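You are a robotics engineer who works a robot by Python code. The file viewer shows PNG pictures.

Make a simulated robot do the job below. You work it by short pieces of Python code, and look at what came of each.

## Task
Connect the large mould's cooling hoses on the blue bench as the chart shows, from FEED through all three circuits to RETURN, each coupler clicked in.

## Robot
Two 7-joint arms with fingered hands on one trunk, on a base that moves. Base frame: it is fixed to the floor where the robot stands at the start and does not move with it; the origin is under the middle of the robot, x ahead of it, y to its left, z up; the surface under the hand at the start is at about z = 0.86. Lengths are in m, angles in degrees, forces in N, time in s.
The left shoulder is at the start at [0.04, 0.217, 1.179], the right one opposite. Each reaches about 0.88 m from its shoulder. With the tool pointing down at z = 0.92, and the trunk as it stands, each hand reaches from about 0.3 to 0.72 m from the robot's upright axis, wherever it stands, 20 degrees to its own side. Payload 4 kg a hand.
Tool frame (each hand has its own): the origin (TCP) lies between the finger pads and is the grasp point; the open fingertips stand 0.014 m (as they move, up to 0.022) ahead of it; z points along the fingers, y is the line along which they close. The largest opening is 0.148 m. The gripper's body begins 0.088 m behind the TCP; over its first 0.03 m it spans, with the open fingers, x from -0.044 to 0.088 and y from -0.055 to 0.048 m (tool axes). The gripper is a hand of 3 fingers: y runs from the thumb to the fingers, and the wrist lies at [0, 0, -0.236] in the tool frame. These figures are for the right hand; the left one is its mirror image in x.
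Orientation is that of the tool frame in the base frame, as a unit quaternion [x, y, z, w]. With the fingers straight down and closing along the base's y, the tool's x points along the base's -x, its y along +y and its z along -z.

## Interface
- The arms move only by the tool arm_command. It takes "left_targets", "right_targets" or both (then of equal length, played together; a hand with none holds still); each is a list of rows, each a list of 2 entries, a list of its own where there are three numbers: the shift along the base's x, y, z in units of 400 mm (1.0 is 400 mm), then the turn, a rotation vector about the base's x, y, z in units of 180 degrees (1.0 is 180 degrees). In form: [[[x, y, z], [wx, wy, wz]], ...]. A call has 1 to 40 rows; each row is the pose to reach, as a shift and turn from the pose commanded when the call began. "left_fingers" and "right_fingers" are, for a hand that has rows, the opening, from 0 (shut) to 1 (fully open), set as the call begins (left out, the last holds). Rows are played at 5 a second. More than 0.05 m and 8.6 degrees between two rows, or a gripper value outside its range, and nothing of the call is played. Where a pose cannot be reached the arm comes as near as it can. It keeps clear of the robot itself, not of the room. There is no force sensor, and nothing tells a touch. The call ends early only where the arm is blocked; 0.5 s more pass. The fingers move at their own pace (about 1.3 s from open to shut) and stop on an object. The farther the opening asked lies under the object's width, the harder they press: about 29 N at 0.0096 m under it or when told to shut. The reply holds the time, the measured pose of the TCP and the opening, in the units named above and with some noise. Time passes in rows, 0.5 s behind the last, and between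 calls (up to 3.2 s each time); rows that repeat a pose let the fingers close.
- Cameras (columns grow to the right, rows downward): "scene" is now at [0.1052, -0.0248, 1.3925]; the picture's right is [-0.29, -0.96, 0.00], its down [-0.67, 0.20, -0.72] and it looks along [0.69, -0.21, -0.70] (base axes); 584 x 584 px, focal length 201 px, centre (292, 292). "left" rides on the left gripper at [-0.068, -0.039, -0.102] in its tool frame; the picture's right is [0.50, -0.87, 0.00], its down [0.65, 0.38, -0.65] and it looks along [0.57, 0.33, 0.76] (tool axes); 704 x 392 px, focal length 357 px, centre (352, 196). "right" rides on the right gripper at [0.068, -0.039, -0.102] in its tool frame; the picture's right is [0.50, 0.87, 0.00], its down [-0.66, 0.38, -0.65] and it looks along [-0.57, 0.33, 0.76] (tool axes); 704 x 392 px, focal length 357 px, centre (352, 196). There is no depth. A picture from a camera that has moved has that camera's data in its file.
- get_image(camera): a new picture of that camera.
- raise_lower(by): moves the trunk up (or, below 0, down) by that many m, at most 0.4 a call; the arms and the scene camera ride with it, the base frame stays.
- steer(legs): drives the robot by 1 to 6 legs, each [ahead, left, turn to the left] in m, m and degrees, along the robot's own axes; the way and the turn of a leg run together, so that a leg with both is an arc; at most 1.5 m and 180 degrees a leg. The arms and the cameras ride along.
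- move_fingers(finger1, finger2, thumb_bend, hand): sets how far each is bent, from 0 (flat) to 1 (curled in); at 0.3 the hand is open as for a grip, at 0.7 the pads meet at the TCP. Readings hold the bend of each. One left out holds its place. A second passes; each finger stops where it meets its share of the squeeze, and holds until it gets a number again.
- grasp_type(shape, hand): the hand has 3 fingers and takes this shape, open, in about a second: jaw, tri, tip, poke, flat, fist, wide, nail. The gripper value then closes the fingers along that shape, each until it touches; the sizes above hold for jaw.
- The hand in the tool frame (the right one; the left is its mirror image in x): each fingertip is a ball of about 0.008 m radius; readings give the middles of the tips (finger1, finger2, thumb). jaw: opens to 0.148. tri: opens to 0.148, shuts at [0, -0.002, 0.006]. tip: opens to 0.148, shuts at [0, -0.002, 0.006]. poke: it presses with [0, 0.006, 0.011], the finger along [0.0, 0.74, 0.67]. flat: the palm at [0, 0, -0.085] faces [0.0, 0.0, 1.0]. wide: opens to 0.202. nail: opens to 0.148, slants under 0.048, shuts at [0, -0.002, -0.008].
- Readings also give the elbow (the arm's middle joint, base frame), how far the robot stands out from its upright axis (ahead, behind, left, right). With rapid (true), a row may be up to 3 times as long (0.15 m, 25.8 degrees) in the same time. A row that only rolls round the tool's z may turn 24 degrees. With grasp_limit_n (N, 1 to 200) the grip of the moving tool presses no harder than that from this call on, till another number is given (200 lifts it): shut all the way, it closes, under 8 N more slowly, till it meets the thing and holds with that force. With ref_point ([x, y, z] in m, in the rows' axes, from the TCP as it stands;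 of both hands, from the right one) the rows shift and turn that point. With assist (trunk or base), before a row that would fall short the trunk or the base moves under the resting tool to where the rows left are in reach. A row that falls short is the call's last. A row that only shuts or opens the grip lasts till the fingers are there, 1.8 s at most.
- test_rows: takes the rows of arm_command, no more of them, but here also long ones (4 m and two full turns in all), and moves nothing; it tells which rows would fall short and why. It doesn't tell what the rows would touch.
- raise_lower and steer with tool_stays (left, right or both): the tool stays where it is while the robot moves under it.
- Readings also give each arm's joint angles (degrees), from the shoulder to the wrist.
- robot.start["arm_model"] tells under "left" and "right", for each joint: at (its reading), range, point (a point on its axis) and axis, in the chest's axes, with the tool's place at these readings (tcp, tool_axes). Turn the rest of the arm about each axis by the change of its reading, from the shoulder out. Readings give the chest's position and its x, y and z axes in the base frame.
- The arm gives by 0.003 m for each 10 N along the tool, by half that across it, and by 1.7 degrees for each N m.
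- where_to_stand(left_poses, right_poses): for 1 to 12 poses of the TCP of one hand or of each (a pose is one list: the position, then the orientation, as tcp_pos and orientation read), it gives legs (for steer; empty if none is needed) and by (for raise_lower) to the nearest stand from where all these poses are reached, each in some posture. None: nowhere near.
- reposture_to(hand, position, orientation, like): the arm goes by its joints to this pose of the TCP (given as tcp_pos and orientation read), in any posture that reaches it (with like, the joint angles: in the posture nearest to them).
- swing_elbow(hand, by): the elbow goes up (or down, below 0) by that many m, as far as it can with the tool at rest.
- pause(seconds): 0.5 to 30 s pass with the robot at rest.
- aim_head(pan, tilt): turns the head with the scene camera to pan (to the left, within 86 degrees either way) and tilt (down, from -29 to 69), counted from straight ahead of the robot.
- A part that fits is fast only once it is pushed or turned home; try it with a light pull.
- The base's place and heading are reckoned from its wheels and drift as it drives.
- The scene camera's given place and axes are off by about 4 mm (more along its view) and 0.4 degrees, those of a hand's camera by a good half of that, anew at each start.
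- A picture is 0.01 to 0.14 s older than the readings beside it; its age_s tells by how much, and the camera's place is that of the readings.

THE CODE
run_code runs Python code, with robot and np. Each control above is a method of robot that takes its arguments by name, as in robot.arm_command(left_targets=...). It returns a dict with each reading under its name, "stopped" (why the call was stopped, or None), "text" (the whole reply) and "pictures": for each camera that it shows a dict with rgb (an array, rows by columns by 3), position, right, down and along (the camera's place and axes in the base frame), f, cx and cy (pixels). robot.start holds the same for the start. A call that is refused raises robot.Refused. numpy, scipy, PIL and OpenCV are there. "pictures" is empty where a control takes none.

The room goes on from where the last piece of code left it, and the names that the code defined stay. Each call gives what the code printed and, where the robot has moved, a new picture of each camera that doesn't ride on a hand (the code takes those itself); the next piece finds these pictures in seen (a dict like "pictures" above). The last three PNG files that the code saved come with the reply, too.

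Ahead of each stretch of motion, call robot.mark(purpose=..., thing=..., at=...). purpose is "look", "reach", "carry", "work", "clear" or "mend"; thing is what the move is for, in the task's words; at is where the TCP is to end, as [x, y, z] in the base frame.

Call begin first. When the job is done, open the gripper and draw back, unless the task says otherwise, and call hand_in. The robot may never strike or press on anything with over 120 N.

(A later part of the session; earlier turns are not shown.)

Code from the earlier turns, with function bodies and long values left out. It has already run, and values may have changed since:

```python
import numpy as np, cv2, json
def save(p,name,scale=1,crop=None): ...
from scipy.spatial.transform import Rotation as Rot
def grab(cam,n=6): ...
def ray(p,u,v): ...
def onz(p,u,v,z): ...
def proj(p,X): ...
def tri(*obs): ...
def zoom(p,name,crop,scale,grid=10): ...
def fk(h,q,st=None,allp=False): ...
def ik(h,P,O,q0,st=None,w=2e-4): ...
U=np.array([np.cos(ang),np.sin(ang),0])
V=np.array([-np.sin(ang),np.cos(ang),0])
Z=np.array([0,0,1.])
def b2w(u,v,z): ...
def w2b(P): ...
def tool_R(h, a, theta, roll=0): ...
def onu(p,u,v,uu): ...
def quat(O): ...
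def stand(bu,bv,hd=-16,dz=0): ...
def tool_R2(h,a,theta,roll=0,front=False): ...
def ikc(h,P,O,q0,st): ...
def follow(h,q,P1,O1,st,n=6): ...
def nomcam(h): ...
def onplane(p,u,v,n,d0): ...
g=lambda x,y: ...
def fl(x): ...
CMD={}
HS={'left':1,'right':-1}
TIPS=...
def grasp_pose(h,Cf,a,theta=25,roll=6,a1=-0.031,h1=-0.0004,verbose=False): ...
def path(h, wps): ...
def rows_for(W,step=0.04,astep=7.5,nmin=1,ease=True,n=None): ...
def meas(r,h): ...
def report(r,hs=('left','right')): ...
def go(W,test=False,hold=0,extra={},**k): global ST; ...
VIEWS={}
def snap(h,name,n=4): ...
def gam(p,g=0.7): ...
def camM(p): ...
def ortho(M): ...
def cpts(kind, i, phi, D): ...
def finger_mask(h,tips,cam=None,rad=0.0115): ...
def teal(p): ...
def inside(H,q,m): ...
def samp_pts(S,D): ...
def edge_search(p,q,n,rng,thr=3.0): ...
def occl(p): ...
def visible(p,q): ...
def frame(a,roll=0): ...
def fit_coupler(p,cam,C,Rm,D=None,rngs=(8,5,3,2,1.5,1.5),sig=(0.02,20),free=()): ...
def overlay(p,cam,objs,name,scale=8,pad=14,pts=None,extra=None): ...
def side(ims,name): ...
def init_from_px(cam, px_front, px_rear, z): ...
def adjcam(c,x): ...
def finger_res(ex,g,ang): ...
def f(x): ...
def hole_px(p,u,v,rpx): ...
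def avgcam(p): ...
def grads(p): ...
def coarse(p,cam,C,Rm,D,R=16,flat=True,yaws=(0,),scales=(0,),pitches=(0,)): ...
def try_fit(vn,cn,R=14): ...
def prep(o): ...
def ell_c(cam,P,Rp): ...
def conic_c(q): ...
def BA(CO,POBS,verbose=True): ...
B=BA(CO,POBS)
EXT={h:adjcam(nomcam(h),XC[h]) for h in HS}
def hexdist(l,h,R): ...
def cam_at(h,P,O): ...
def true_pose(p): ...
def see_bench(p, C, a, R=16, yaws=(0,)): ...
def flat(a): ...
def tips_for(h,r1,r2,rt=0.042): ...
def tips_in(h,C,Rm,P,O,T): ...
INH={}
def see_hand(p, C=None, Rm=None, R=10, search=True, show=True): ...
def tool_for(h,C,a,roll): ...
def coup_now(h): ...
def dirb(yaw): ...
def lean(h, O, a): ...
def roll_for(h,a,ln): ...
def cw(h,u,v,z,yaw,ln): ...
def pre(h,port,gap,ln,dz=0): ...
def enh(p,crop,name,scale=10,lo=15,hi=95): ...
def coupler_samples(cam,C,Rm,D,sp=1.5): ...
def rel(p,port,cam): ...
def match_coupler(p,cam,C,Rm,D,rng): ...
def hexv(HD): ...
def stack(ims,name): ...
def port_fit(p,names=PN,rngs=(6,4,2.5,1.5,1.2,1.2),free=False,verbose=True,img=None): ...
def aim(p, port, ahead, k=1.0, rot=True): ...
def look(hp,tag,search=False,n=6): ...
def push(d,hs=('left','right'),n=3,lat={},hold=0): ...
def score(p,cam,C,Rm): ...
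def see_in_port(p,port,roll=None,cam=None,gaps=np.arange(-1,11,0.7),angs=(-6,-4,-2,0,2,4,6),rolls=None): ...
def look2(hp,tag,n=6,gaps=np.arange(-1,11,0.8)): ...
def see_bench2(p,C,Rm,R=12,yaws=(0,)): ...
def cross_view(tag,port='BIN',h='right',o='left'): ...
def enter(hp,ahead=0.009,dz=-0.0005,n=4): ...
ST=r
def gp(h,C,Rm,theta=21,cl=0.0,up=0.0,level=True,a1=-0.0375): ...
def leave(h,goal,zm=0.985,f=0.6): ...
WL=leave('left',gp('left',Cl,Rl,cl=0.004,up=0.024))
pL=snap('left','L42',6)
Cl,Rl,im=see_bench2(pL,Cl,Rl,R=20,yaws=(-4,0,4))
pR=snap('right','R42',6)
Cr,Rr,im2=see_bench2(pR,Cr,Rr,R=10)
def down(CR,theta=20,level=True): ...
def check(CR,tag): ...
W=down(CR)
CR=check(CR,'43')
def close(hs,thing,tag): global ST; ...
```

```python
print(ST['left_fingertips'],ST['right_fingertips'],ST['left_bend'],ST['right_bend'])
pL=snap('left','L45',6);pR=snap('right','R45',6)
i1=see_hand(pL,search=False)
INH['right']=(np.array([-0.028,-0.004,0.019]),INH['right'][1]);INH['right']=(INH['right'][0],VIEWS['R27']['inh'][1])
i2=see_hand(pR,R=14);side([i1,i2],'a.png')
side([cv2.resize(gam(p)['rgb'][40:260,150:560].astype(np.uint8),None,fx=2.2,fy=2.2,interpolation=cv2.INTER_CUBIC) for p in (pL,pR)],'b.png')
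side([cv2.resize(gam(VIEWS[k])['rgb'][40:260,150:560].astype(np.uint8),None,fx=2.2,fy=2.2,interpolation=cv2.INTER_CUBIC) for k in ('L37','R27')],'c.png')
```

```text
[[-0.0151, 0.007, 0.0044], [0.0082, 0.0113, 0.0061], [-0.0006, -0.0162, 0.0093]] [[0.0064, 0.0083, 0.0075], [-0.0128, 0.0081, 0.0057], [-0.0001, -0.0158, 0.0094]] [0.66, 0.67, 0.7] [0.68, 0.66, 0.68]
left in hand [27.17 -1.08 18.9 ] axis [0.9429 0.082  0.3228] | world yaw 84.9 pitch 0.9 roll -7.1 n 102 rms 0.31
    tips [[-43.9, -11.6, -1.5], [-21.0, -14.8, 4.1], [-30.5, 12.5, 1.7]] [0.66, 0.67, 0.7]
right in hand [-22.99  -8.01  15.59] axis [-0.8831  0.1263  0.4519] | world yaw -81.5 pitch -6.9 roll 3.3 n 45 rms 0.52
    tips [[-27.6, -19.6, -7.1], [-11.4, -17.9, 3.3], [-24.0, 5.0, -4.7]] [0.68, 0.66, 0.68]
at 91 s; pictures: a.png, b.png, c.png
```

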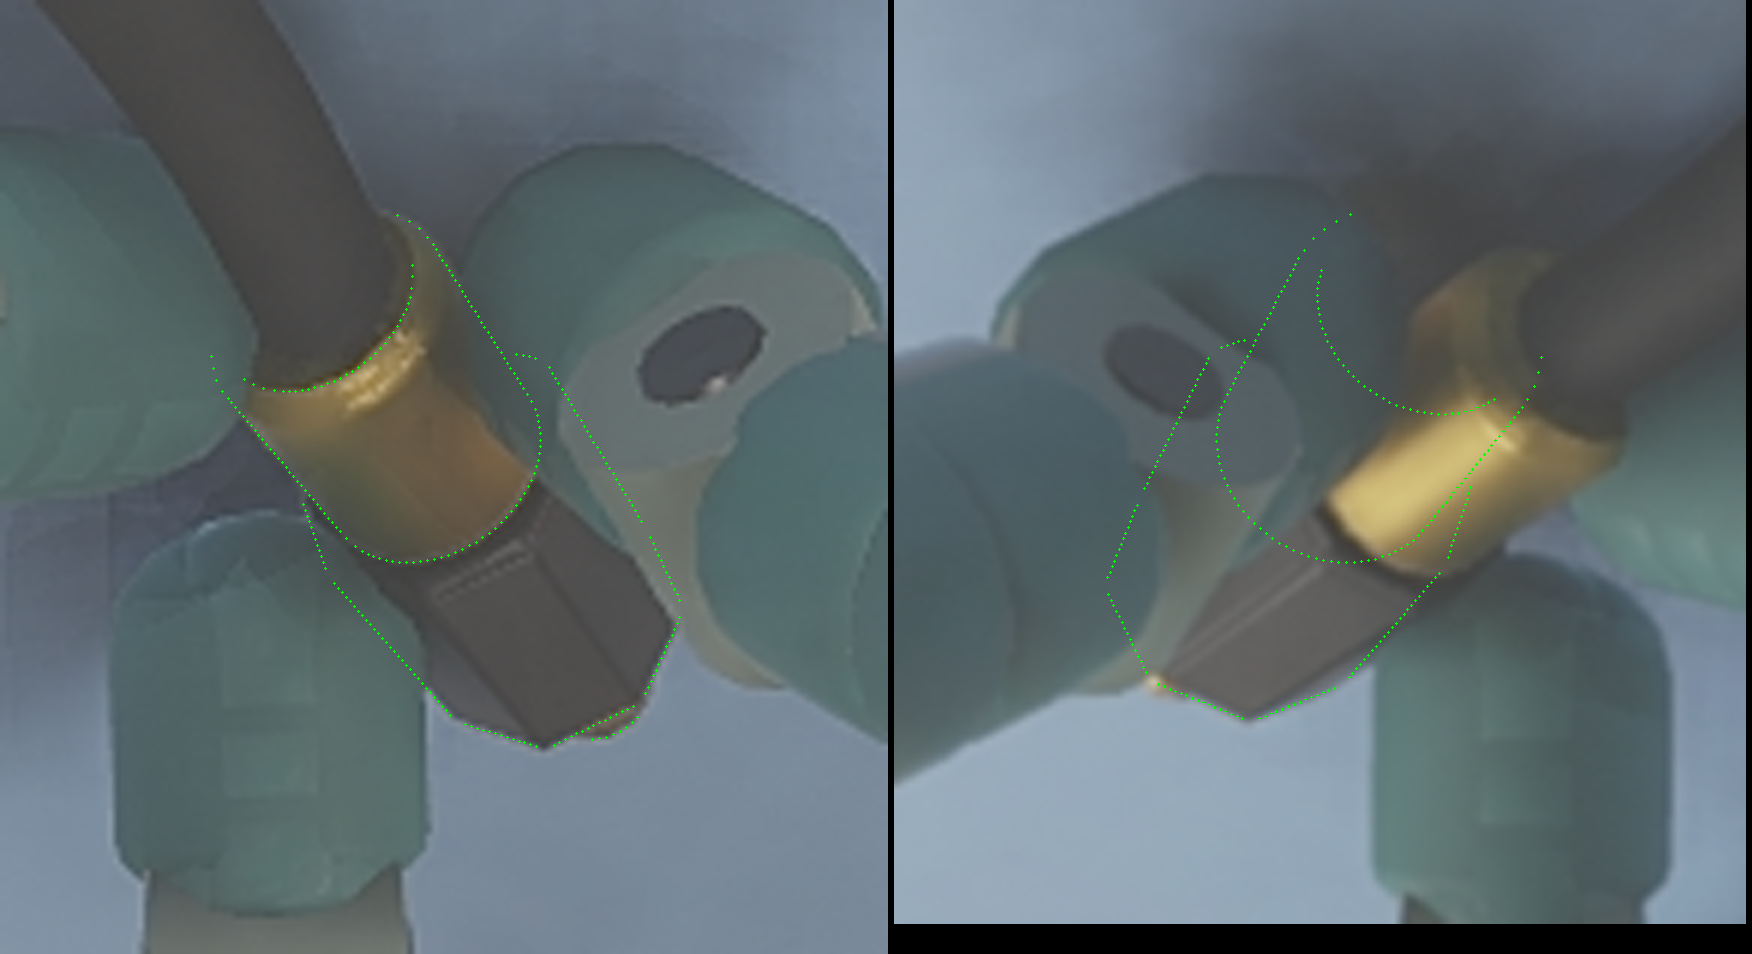

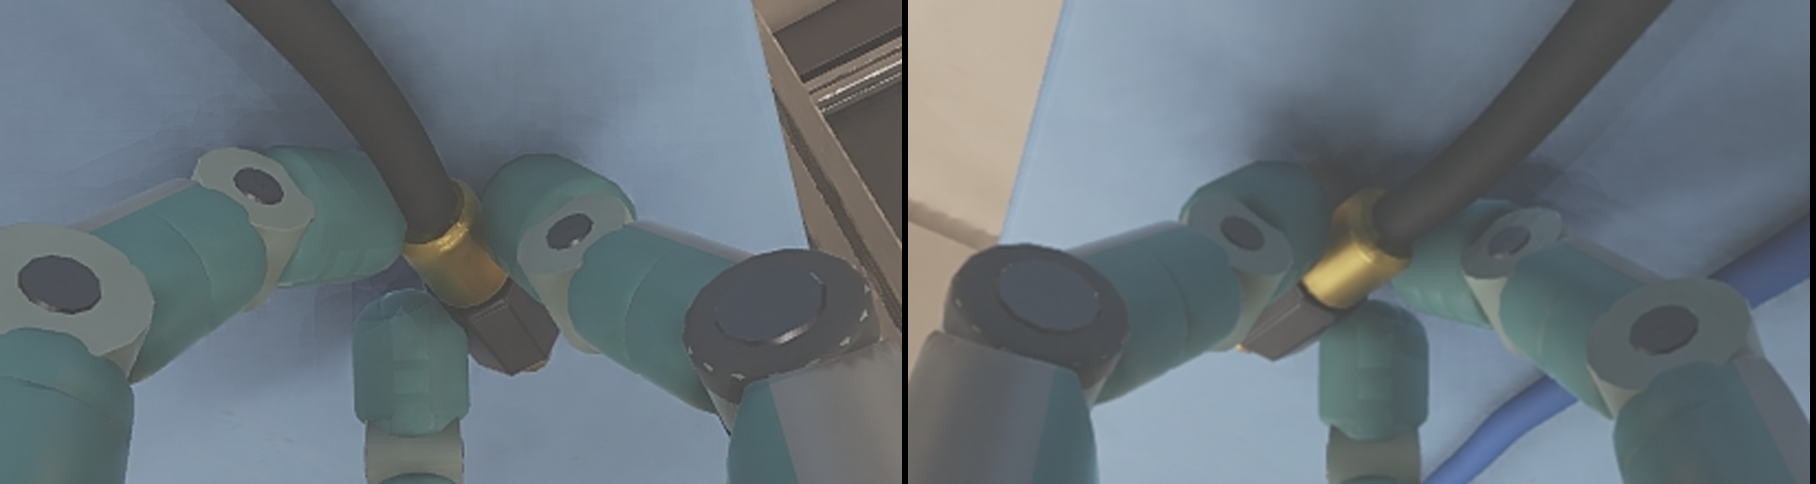

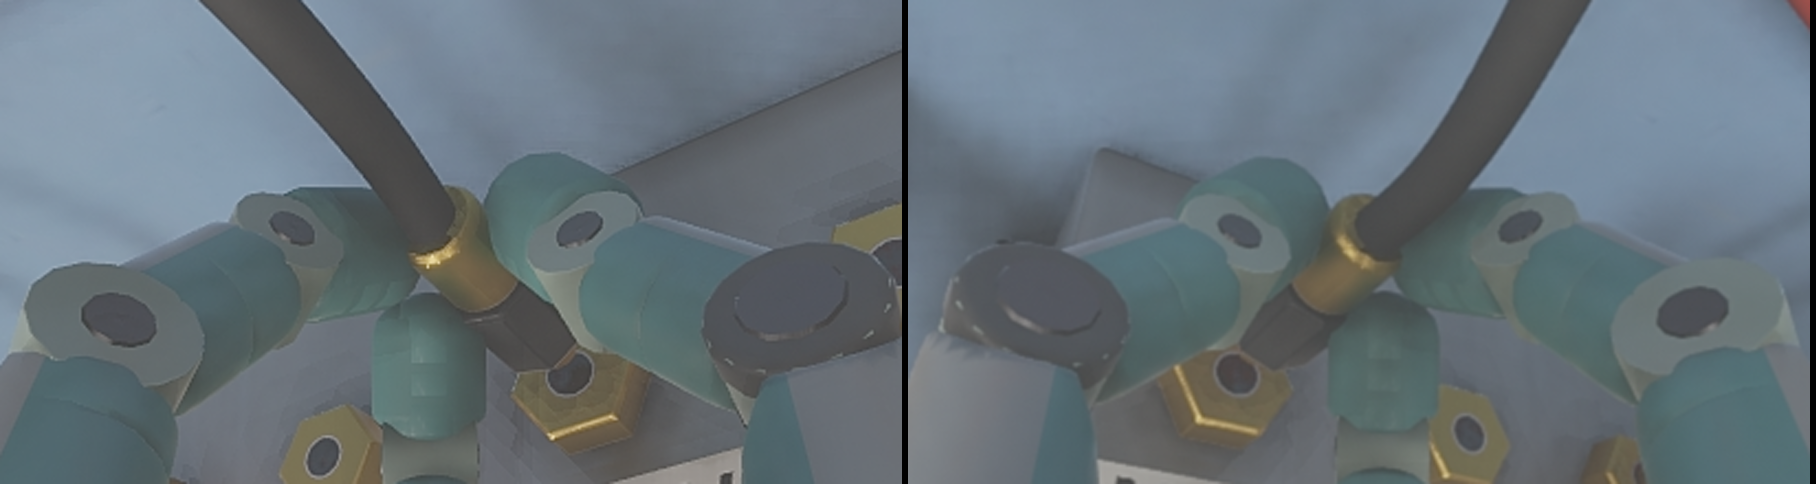

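```python
def see_multi(p,C0=None,R0=None,dy=(-2,0,2),yaws=(-8,-4,0,4,8),dx=(-1.5,0,1.5)):
    h=p['cam'];cam=EXT[h]
    if C0 is None: C0,R0=INH[h]
    c=[]
    for y in dy:
        for x in dx:
            for yw in yaws:
                for pt in (-4,0,4):
                    Rm=Rot.from_euler('ZY',[yw,pt],degrees=True).as_matrix()@R0
                    M=C0-0.03*R0[:,0]+np.array([x,y,0])*1e-3;C=M+0.03*Rm[:,0]
                    c.append((score(p,cam,C,Rm),C,Rm))
    c.sort(key=lambda t:-t[0]);out=[]
    for s_,C,Rm in c[:6]:
        C,Rm,D,I=fit_coupler(p,cam,C,Rm,rngs=(3,2,2,1.5,1.5),sig=(0.003,[15,8,8]));out.append((score(p,cam,C,Rm),C,Rm,I))
    s_,C,Rm,I=max(out,key=lambda t:t[0]);INH[h]=(C,Rm)
    return see_hand(p,search=False)
INH['right']=(VIEWS['R27']['inh'][0]+np.array([0.001,0,-0.001]),VIEWS['R27']['inh'][1])
print(INH['right'])
side([see_multi(pR)],'a.png')
```

```text
(array([-0.0285, -0.0045,  0.0193]), array([[-0.9329, -0.0711, -0.3531],
       [-0.0115,  0.9857, -0.1681],
       [ 0.36  , -0.1528, -0.9203]]))
right in hand [-26.68  -7.44  19.26] axis [-0.9266 -0.1174  0.3572] | world yaw -95.5 pitch -0.9 roll -0.4 n 78 rms 0.28
    tips [[-36.7, -11.5, -0.9], [-19.5, -13.3, 7.7], [-27.2, 11.6, -0.4]] [0.68, 0.66, 0.68]
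at 91 s; pictures: a.png
```

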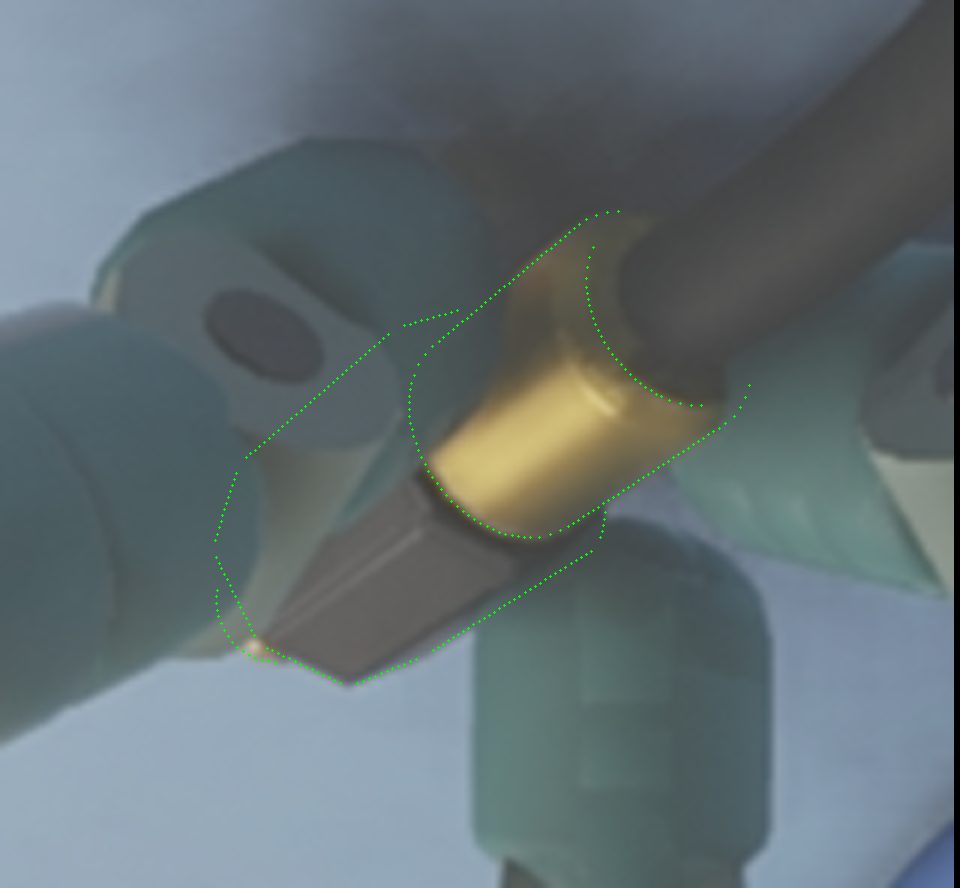

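```python
def uvyaw(h):
    C,Rm=coup_now(h);a=w2b(Rm[:,0]);return w2b(C),np.degrees(np.arctan2(a[1],a[0]))
print(uvyaw('left'),uvyaw('right'))
W={'left':[(CMD['left'][0]+Z*0.03-V*0.008+U*0.004,CMD['left'][1])],'right':[(CMD['right'][0]+Z*0.03+V*0.008+U*0.004,CMD['right'][1])]}
robot.mark(purpose='carry',thing='second black hose to B OUT and C IN',at=fl(W['right'][-1][0]))
go(W,nmin=3)
print(ST['left_fingertips'],ST['right_fingertips'],ST['left_bend'],ST['right_bend'])
pL=snap('left','L46',6);pR=snap('right','R46',6)
side([see_multi(pL),see_multi(pR)],'a.png')
def two(pL,pR,name='b.png'): side([cv2.resize(gam(p)['rgb'][40:260,150:560].astype(np.uint8),None,fx=2.2,fy=2.2,interpolation=cv2.INTER_CUBIC) for p in (pL,pR)],name)
two(pL,pR)
```

```text
(array([0.3856, 0.341 , 0.8677]), np.float64(84.96898147278351)) (array([ 0.3833, -0.1824,  0.8674]), np.float64(-95.77167216413785))
3 rows
left uvz [0.3919 0.3011 0.9062] err mm [ 1.3  0.1 -0. ] rot [-0.08  0.17 -0.02] q [111, 42, -128, 135, 114, -99, 120]
right uvz [ 0.3942 -0.1432  0.9056] err mm [-0.  -0.5 -0.7] rot [-0.18  0.1   0.18] q [110, 20, -124, 128, 121, -93, 128]
t 92.5 stopped None chest z 1.1765
[[-0.0127, 0.0029, 0.007], [0.0139, -0.0079, 0.0025], [0.0003, -0.0007, 0.0043]] [[0.0181, 0.008, 0.0075], [-0.0083, 0.0121, 0.0079], [-0.0003, -0.0132, 0.0077]] [0.67, 0.71, 0.7] [0.63, 0.66, 0.69]
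left in hand [21.07  1.74 20.63] axis [0.8766 0.2509 0.4107] | world yaw 75.2 pitch -5.1 roll 5.6 n 29 rms 0.45
    tips [[-34.9, -10.4, -0.8], [-16.2, 7.2, 12.6], [-25.5, -3.4, 6.4]] [0.67, 0.71, 0.7]
right in hand [-23.69  -0.48  24.11] axis [-0.8849  0.0348  0.4645] | world yaw -86.9 pitch -7.5 roll 36.0 n 86 rms 0.29
    tips [[-44.4, -5.3, -9.8], [-20.7, -15.0, -2.1], [-28.8, 7.3, 9.9]] [0.63, 0.66, 0.69]
at 93 s; pictures: scene, a.png, b.png
```

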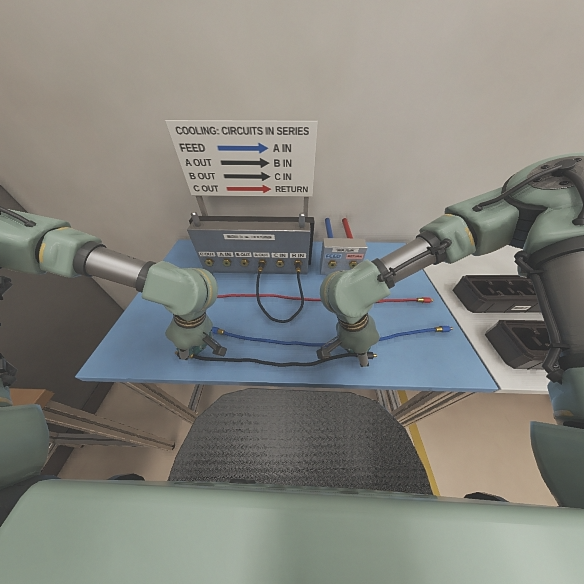

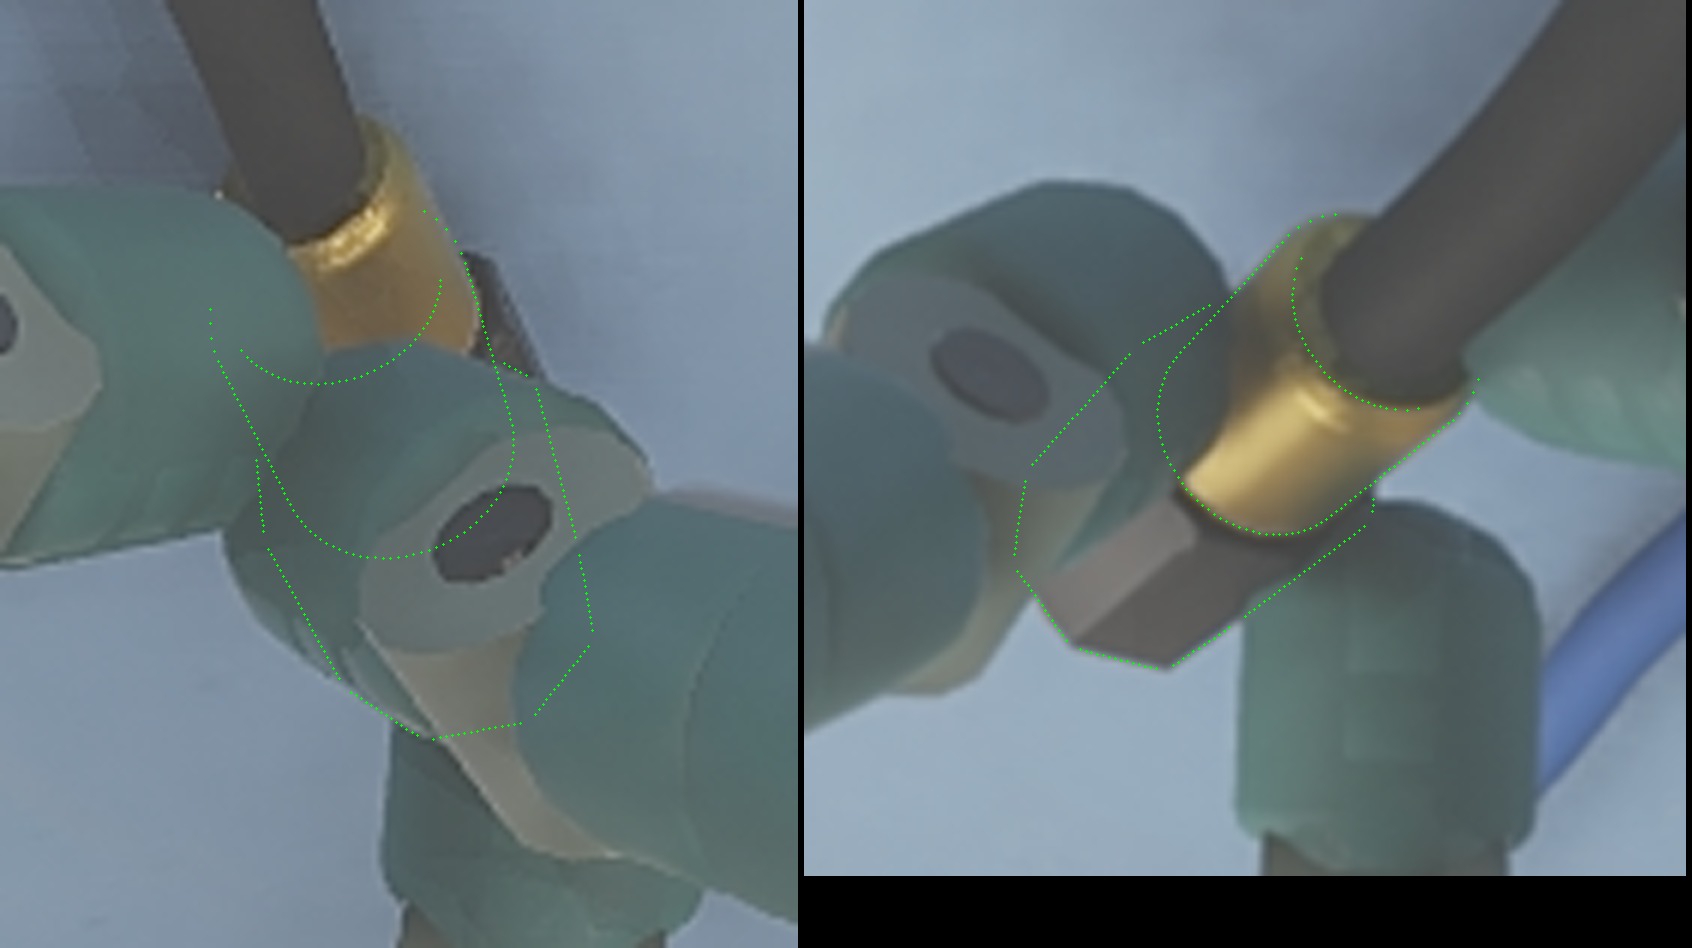

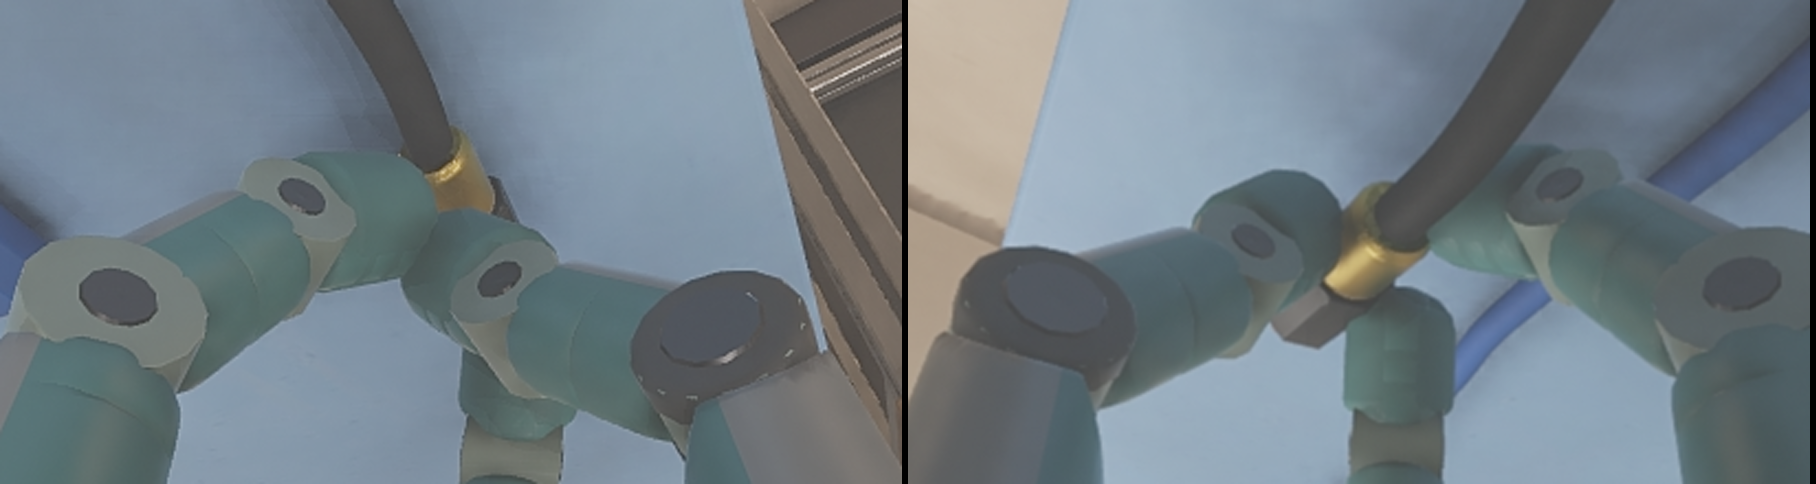

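```python
p=VIEWS['R41'];save(p,'a.png',2);p2=VIEWS['L42'];save(p2,'b.png',2)
print(EXT['right']['position'],EXT['left']['position'])
pS=grab('scene',8);zoom(pS,'c.png',(160,310,400,390),6)
```

```text
[ 0.0678 -0.0422 -0.1039] [-0.0668 -0.0392 -0.0998]
at 93 s; pictures: a.png, b.png, c.png
```

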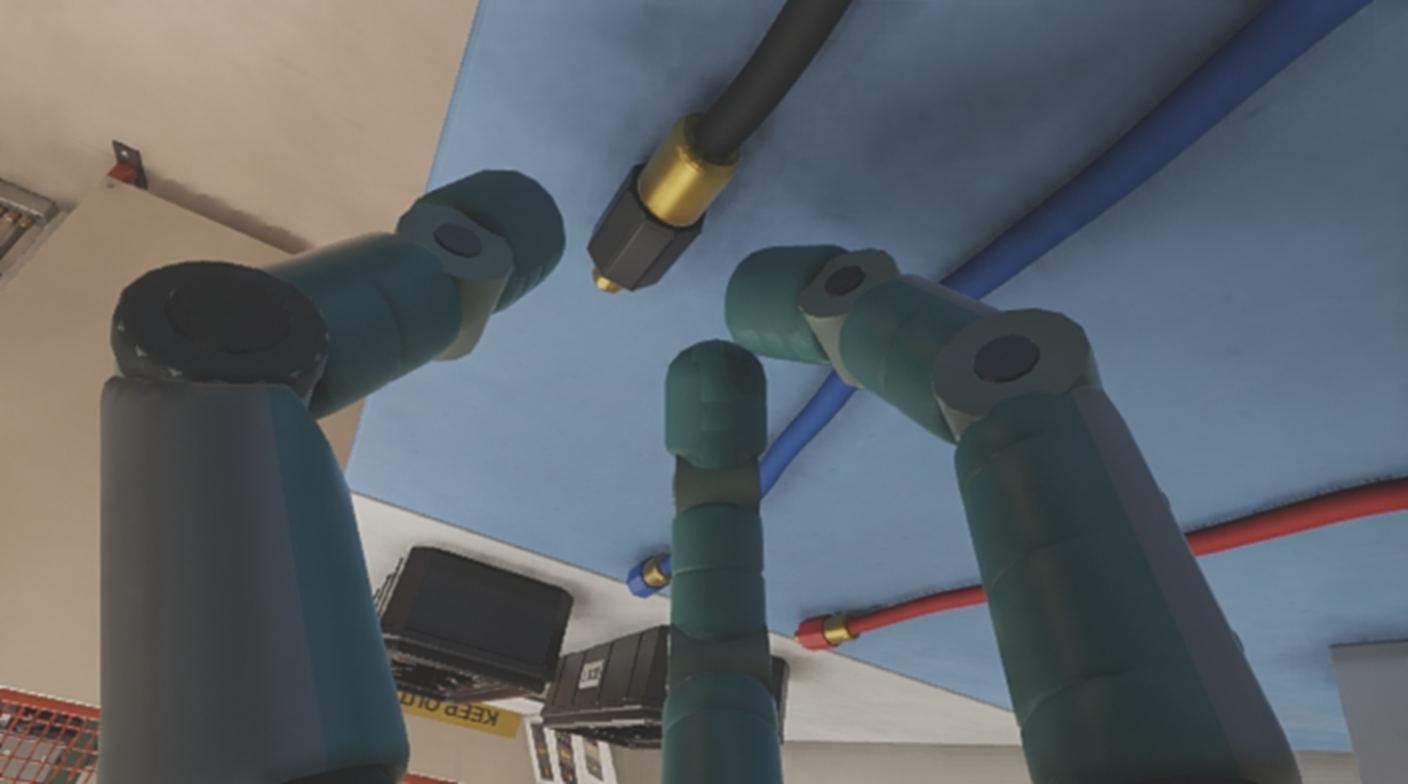

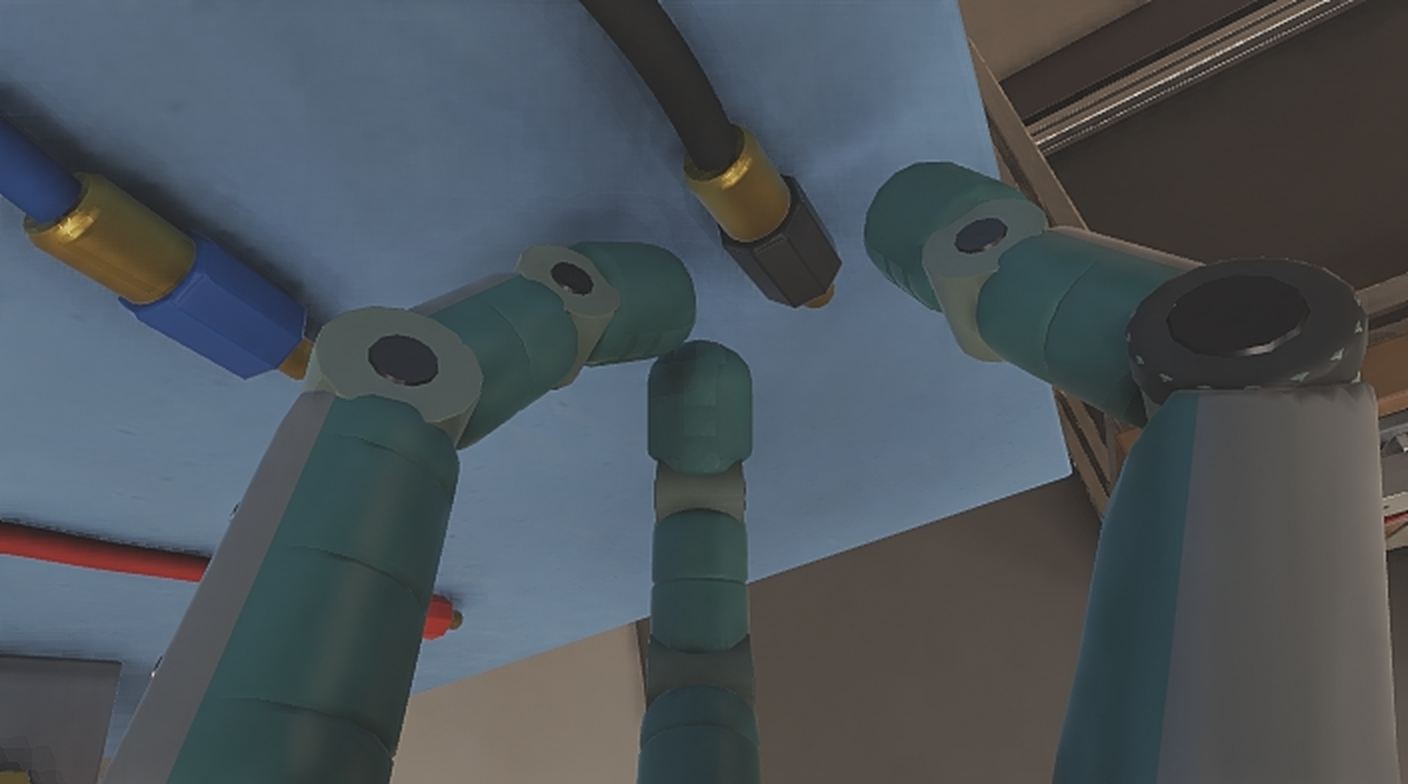

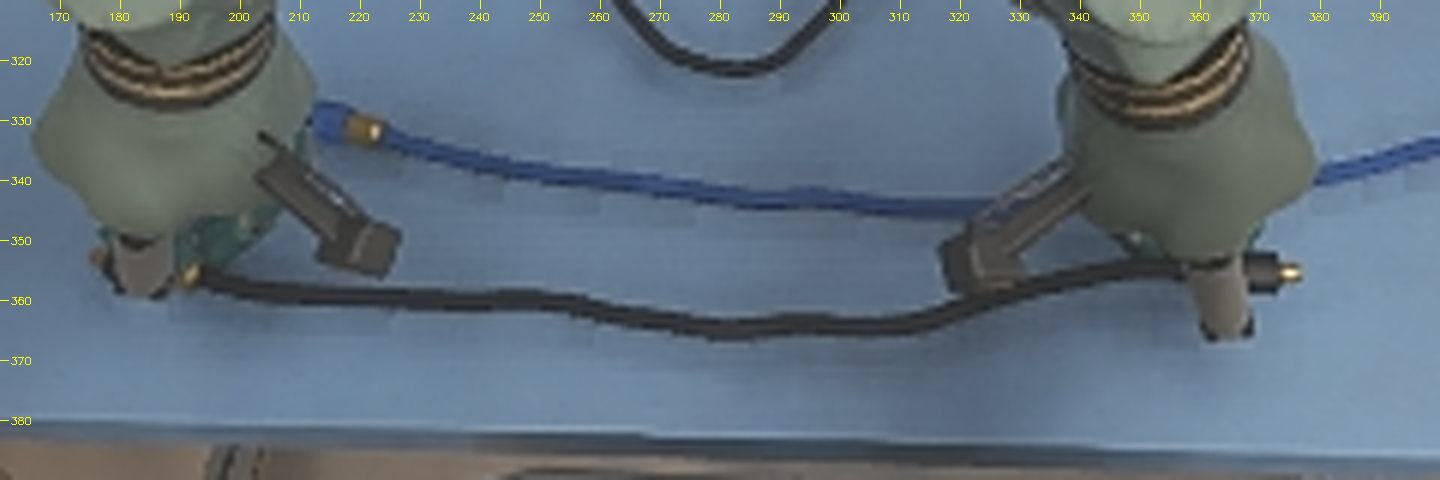

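```python
C,Rm=coup_now('right');print(w2b(C),w2b(Rm[:,0]))
dz=C[2]-0.8715
T=CMD['right'][0]+np.array(ST['right_fingertips'])@CMD['right'][1].T;print('tips after',(T[:,2]-dz-0.8688)*1e3)
dz=min(dz,T[:,2].min()-0.8695)
W={'right':[(CMD['right'][0]-Z*dz,CMD['right'][1])]}
robot.mark(purpose='mend',thing='second black hose (grip anew)',at=fl(W['right'][-1][0]))
go(W,nmin=3)
def release(hs):
    global ST
    for h in hs:
        r=robot.move_fingers(finger1=0.697,finger2=0.681,thumb_bend=0.53,hand=h);ST=r
        print(h,r[h+'_bend'],r[h+'_fingertips'],r['stopped'])
    report(r,hs)
release(['right','left'])
```

```text
[ 0.3942 -0.1732  0.8918] [ 0.0509 -0.9897 -0.1341]
tips after [ 3.9667 12.5968 10.1863]
3 rows
right uvz [ 0.394  -0.1421  0.8872] err mm [-0.2  0.6  1.2] rot [-0.32 -0.05  0.37] q [107, 19, -125, 128, 117, -92, 129]
t 93.6 stopped None chest z 1.1765
right [0.71, 0.68, 0.52] [[0.0039, 0.0046, 0.0048], [-0.0101, 0.0058, 0.0063], [0.0001, -0.0398, 0.0052]] None
left [0.69, 0.68, 0.53] [[-0.0084, 0.0047, 0.0065], [0.0099, 0.0063, 0.0061], [0.0005, -0.0393, 0.0058]] None
right uvz [ 0.3936 -0.1424  0.887 ] err mm [-0.7  0.2  1. ] rot [-0.34  0.1   0.34] q [107, 19, -125, 128, 117, -92, 129]
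left uvz [0.3902 0.3015 0.9058] err mm [-0.4  0.5 -0.4] rot [-0.08  0.17 -0.02] q [111, 42, -128, 135, 114, -99, 120]
t 96.6 stopped None chest z 1.1765
at 97 s; pictures: scene
```

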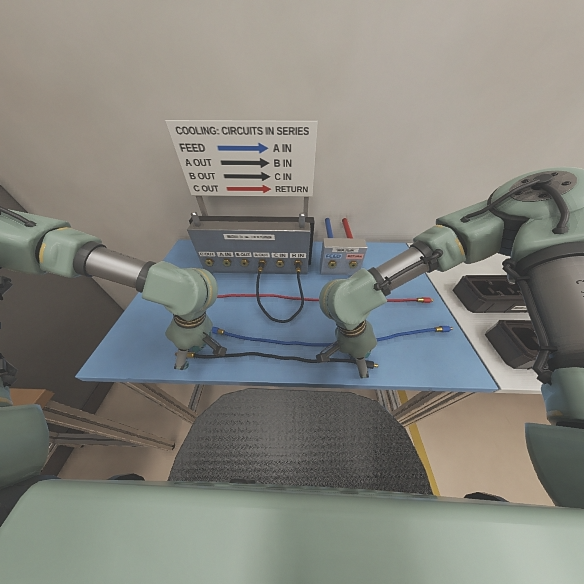

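```python
pL=snap('left','L47',6);pR=snap('right','R47',6);two(pL,pR)
Cl,Rl,i1=see_bench2(pL,*CR['left'],R=50,yaws=(-20,-15,-10,-5,0,5,10))
Cr,Rr,i2=see_bench2(pR,*CR['right'],R=50,yaws=(-15,-10,-5,0,5,10,15))
side([i1,i2],'a.png');print(np.degrees(np.arcsin(Rl[2,1])),np.degrees(np.arcsin(Rr[2,1])))
```

```text
left coupler [0.392  0.3459 0.8701] axis [0.0375 0.9992 0.0113] n 145 rms 0.16 track mm [-0.2  0.1 -0.1] tips [[-50.1, -5.0, 27.6], [-32.9, -6.1, 34.0], [-43.3, 39.2, 31.6]]
right coupler [ 0.3794 -0.1778  0.8688] axis [-0.1451 -0.9894  0.0058] n 172 rms 0.24 track mm [-0.6 -0.4  0.8] tips [[-39.6, -13.8, 11.6], [-26.3, -17.3, 15.0], [-28.6, 29.4, 12.8]]
0.746430146908871 -0.1322829124442369
at 97 s; pictures: b.png, a.png
```

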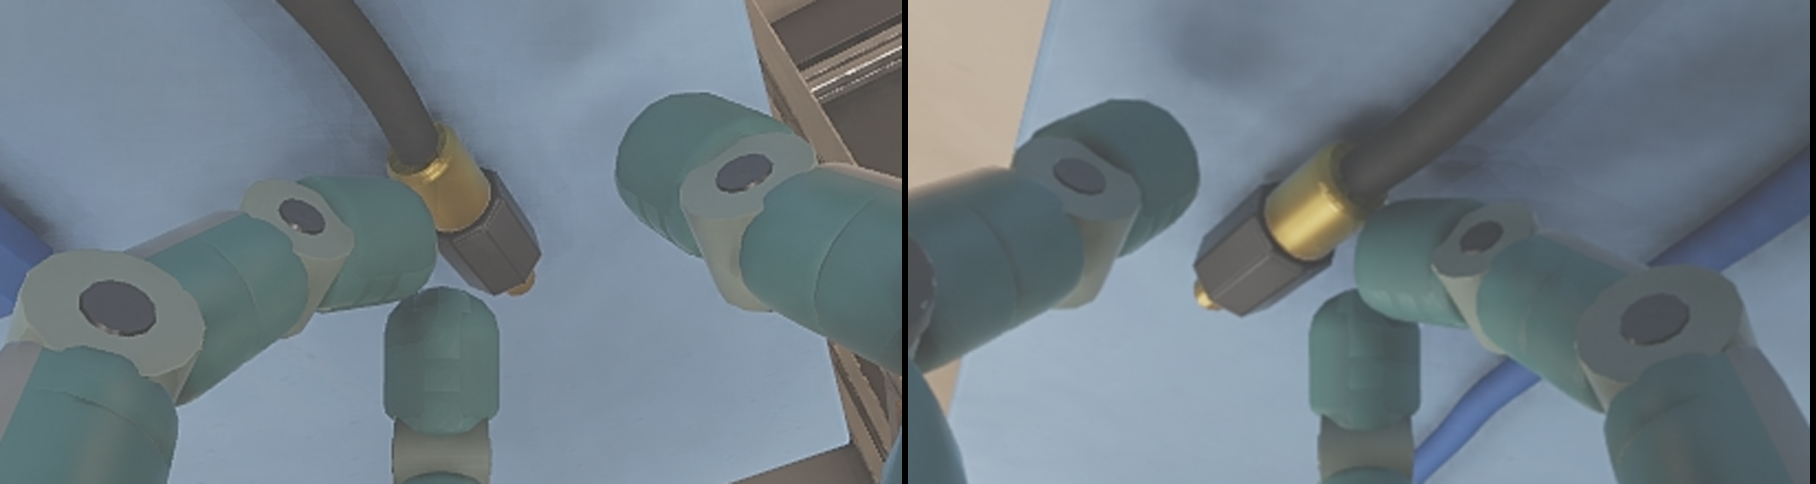

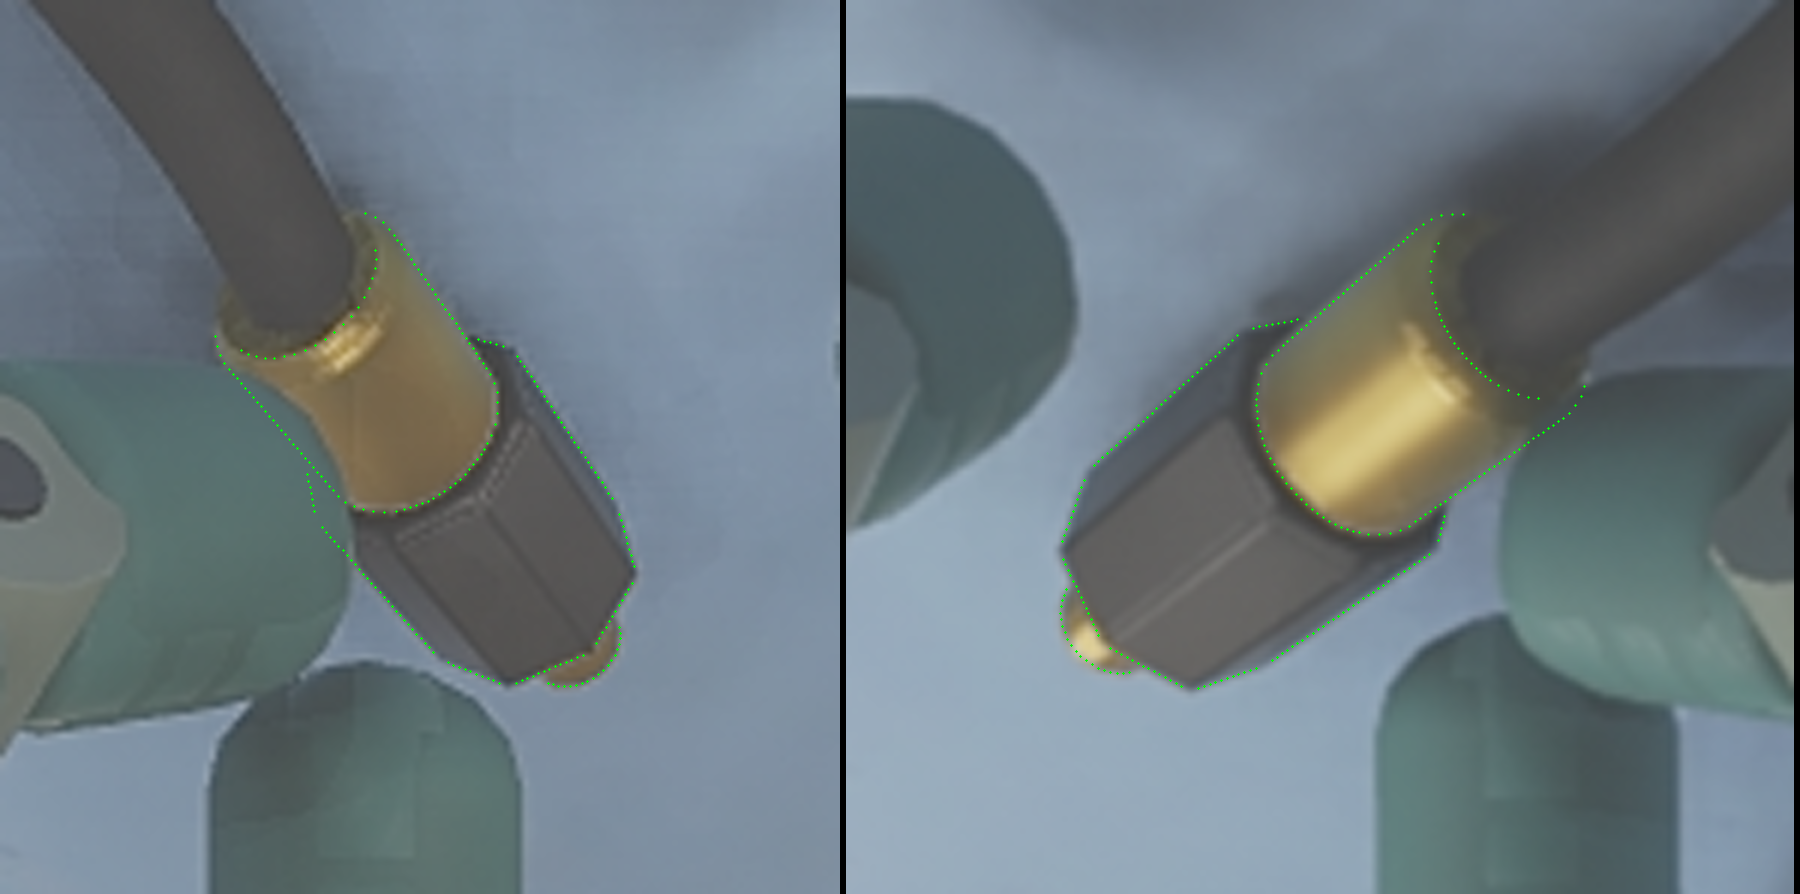

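```python
robot.mark(purpose='mend',thing='second black hose (grip anew)',at=fl(CMD['right'][0]))
r=robot.move_fingers(finger1=0.695,hand='right');ST=r;print(r['right_bend'],r['right_fingertips'])
def gp(h,C,Rm,theta=14,cl=0.0,up=0.0,level=True,a1=-0.0372,roll=1.5,h1=-0.001,verbose=False):
    a=flat(Rm[:,0]) if level else Rm[:,0]
    P,O=grasp_pose(h,C,a,theta=theta,roll=roll,a1=a1,h1=h1,verbose=verbose);return P+O[:,1]*cl+Z*up,O
for h,C,Rm in (('left',Cl,Rl),('right',Cr,Rr)):
    P,O=gp(h,C,Rm,verbose=True);print(w2b(P),((P+TIPS[h]@O.T)[:,2]-0.8688)*1e3)
pR=snap('right','R48',6);save(pR,'b.png',2)
```

```text
[0.69, 0.68, 0.53] [[0.008, 0.005, 0.0059], [-0.0098, 0.0062, 0.0058], [0.0001, -0.0398, 0.0052]]
left psi 1.2 tips a,l,h mm [[-37.2, -15.3, -1.0], [-20.4, -17.1, 3.2], [-29.2, 27.8, -0.1]] thumb shut [-29.4  18.    0.1]
[0.4018 0.314  0.8767] [0.3441 4.573  1.2208]
right psi -1.2 tips a,l,h mm [[-37.2, -15.3, -1.0], [-20.4, -17.1, 3.2], [-29.2, 27.8, -0.1]] thumb shut [-29.4  18.    0.1]
[ 0.3948 -0.1483  0.8753] [-1.0064  3.2225 -0.1297]
at 97 s; pictures: scene, b.png
```

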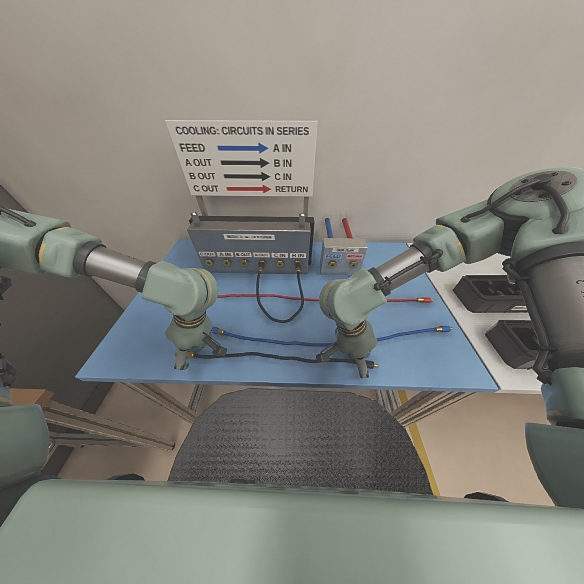

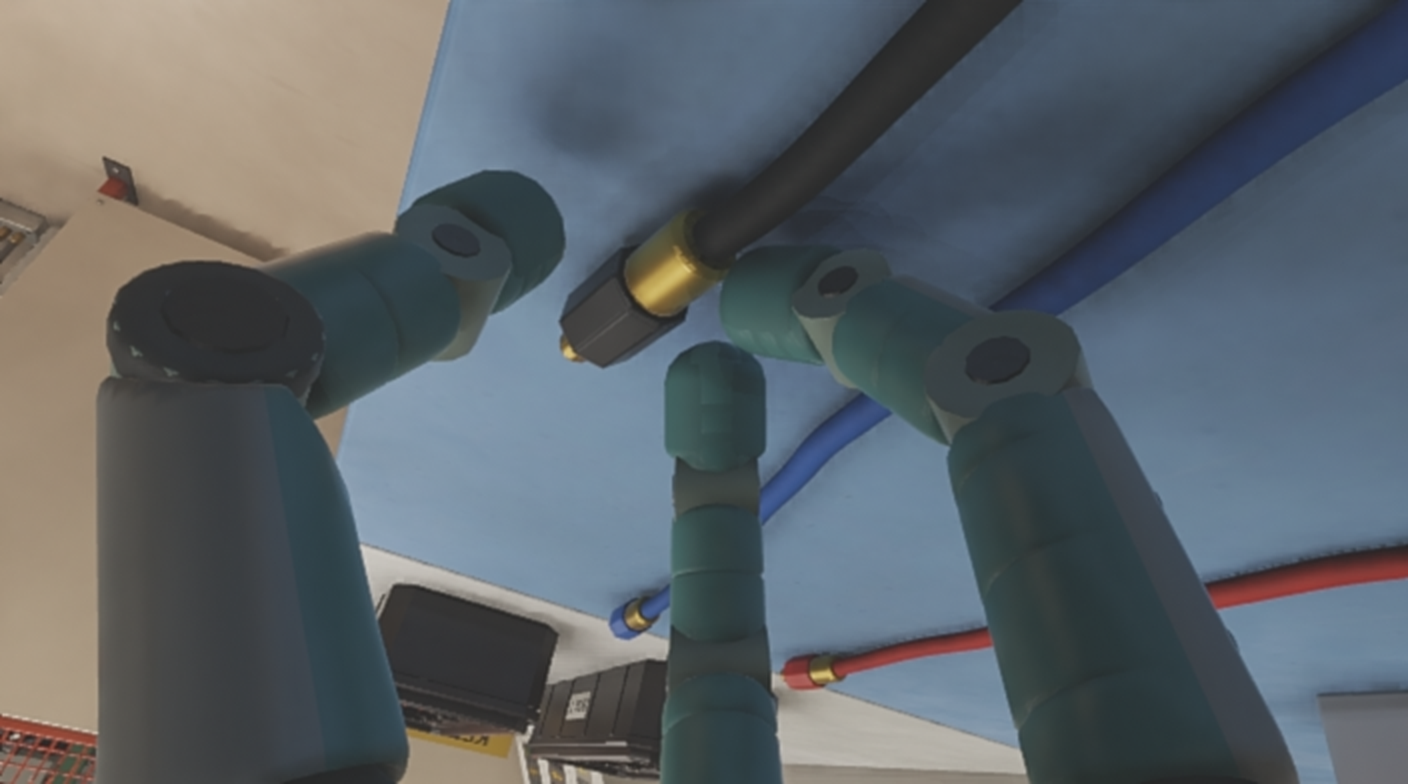

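```python
Cl[2]=0.8696;Cr[2]=0.8693
CR={'left':(Cl,Rl),'right':(Cr,Rr)}
W={'left':[gp('left',Cl,Rl,cl=0.002,up=0.018),gp('left',Cl,Rl,cl=0.003,up=0.007),gp('left',Cl,Rl,cl=0.0012)],
   'right':[gp('right',Cr,Rr,cl=0.003,up=0.006),gp('right',Cr,Rr,cl=0.0005)]}
robot.mark(purpose='mend',thing='second black hose (grip anew)',at=fl(W['right'][-1][0]))
go(W,nmin=4,extra={'grasp_limit_n':10})
CR=check(CR,'49')
```

```text
4 rows
left uvz [0.4016 0.3151 0.8771] err mm [-1.4  1.1  1. ] rot [-0.16  0.13 -0.15] q [104, 50, -126, 134, 104, -95, 110]
right uvz [ 0.3956 -0.148   0.8777] err mm [0.3 0.4 1.9] rot [-0.06 -0.1   0.05] q [104, 26, -124, 129, 112, -89, 134]
t 98.9 stopped None chest z 1.1803
left coupler [0.3933 0.3462 0.8691] axis [0.0381 0.9992 0.013 ] n 203 rms 0.2 track mm [-1.2  1.   0.4] tips [[-38.3, -15.2, -0.1], [-20.8, -17.5, 3.9], [-29.1, 28.2, 1.1]]
right coupler [ 0.3791 -0.1783  0.8685] axis [-0.1446 -0.9895  0.0077] n 195 rms 0.23 track mm [0.2 0.3 1.4] tips [[-38.4, -16.8, 0.0], [-21.2, -18.2, 4.3], [-30.0, 27.9, 1.6]]
at 99 s; pictures: scene, a.png
```

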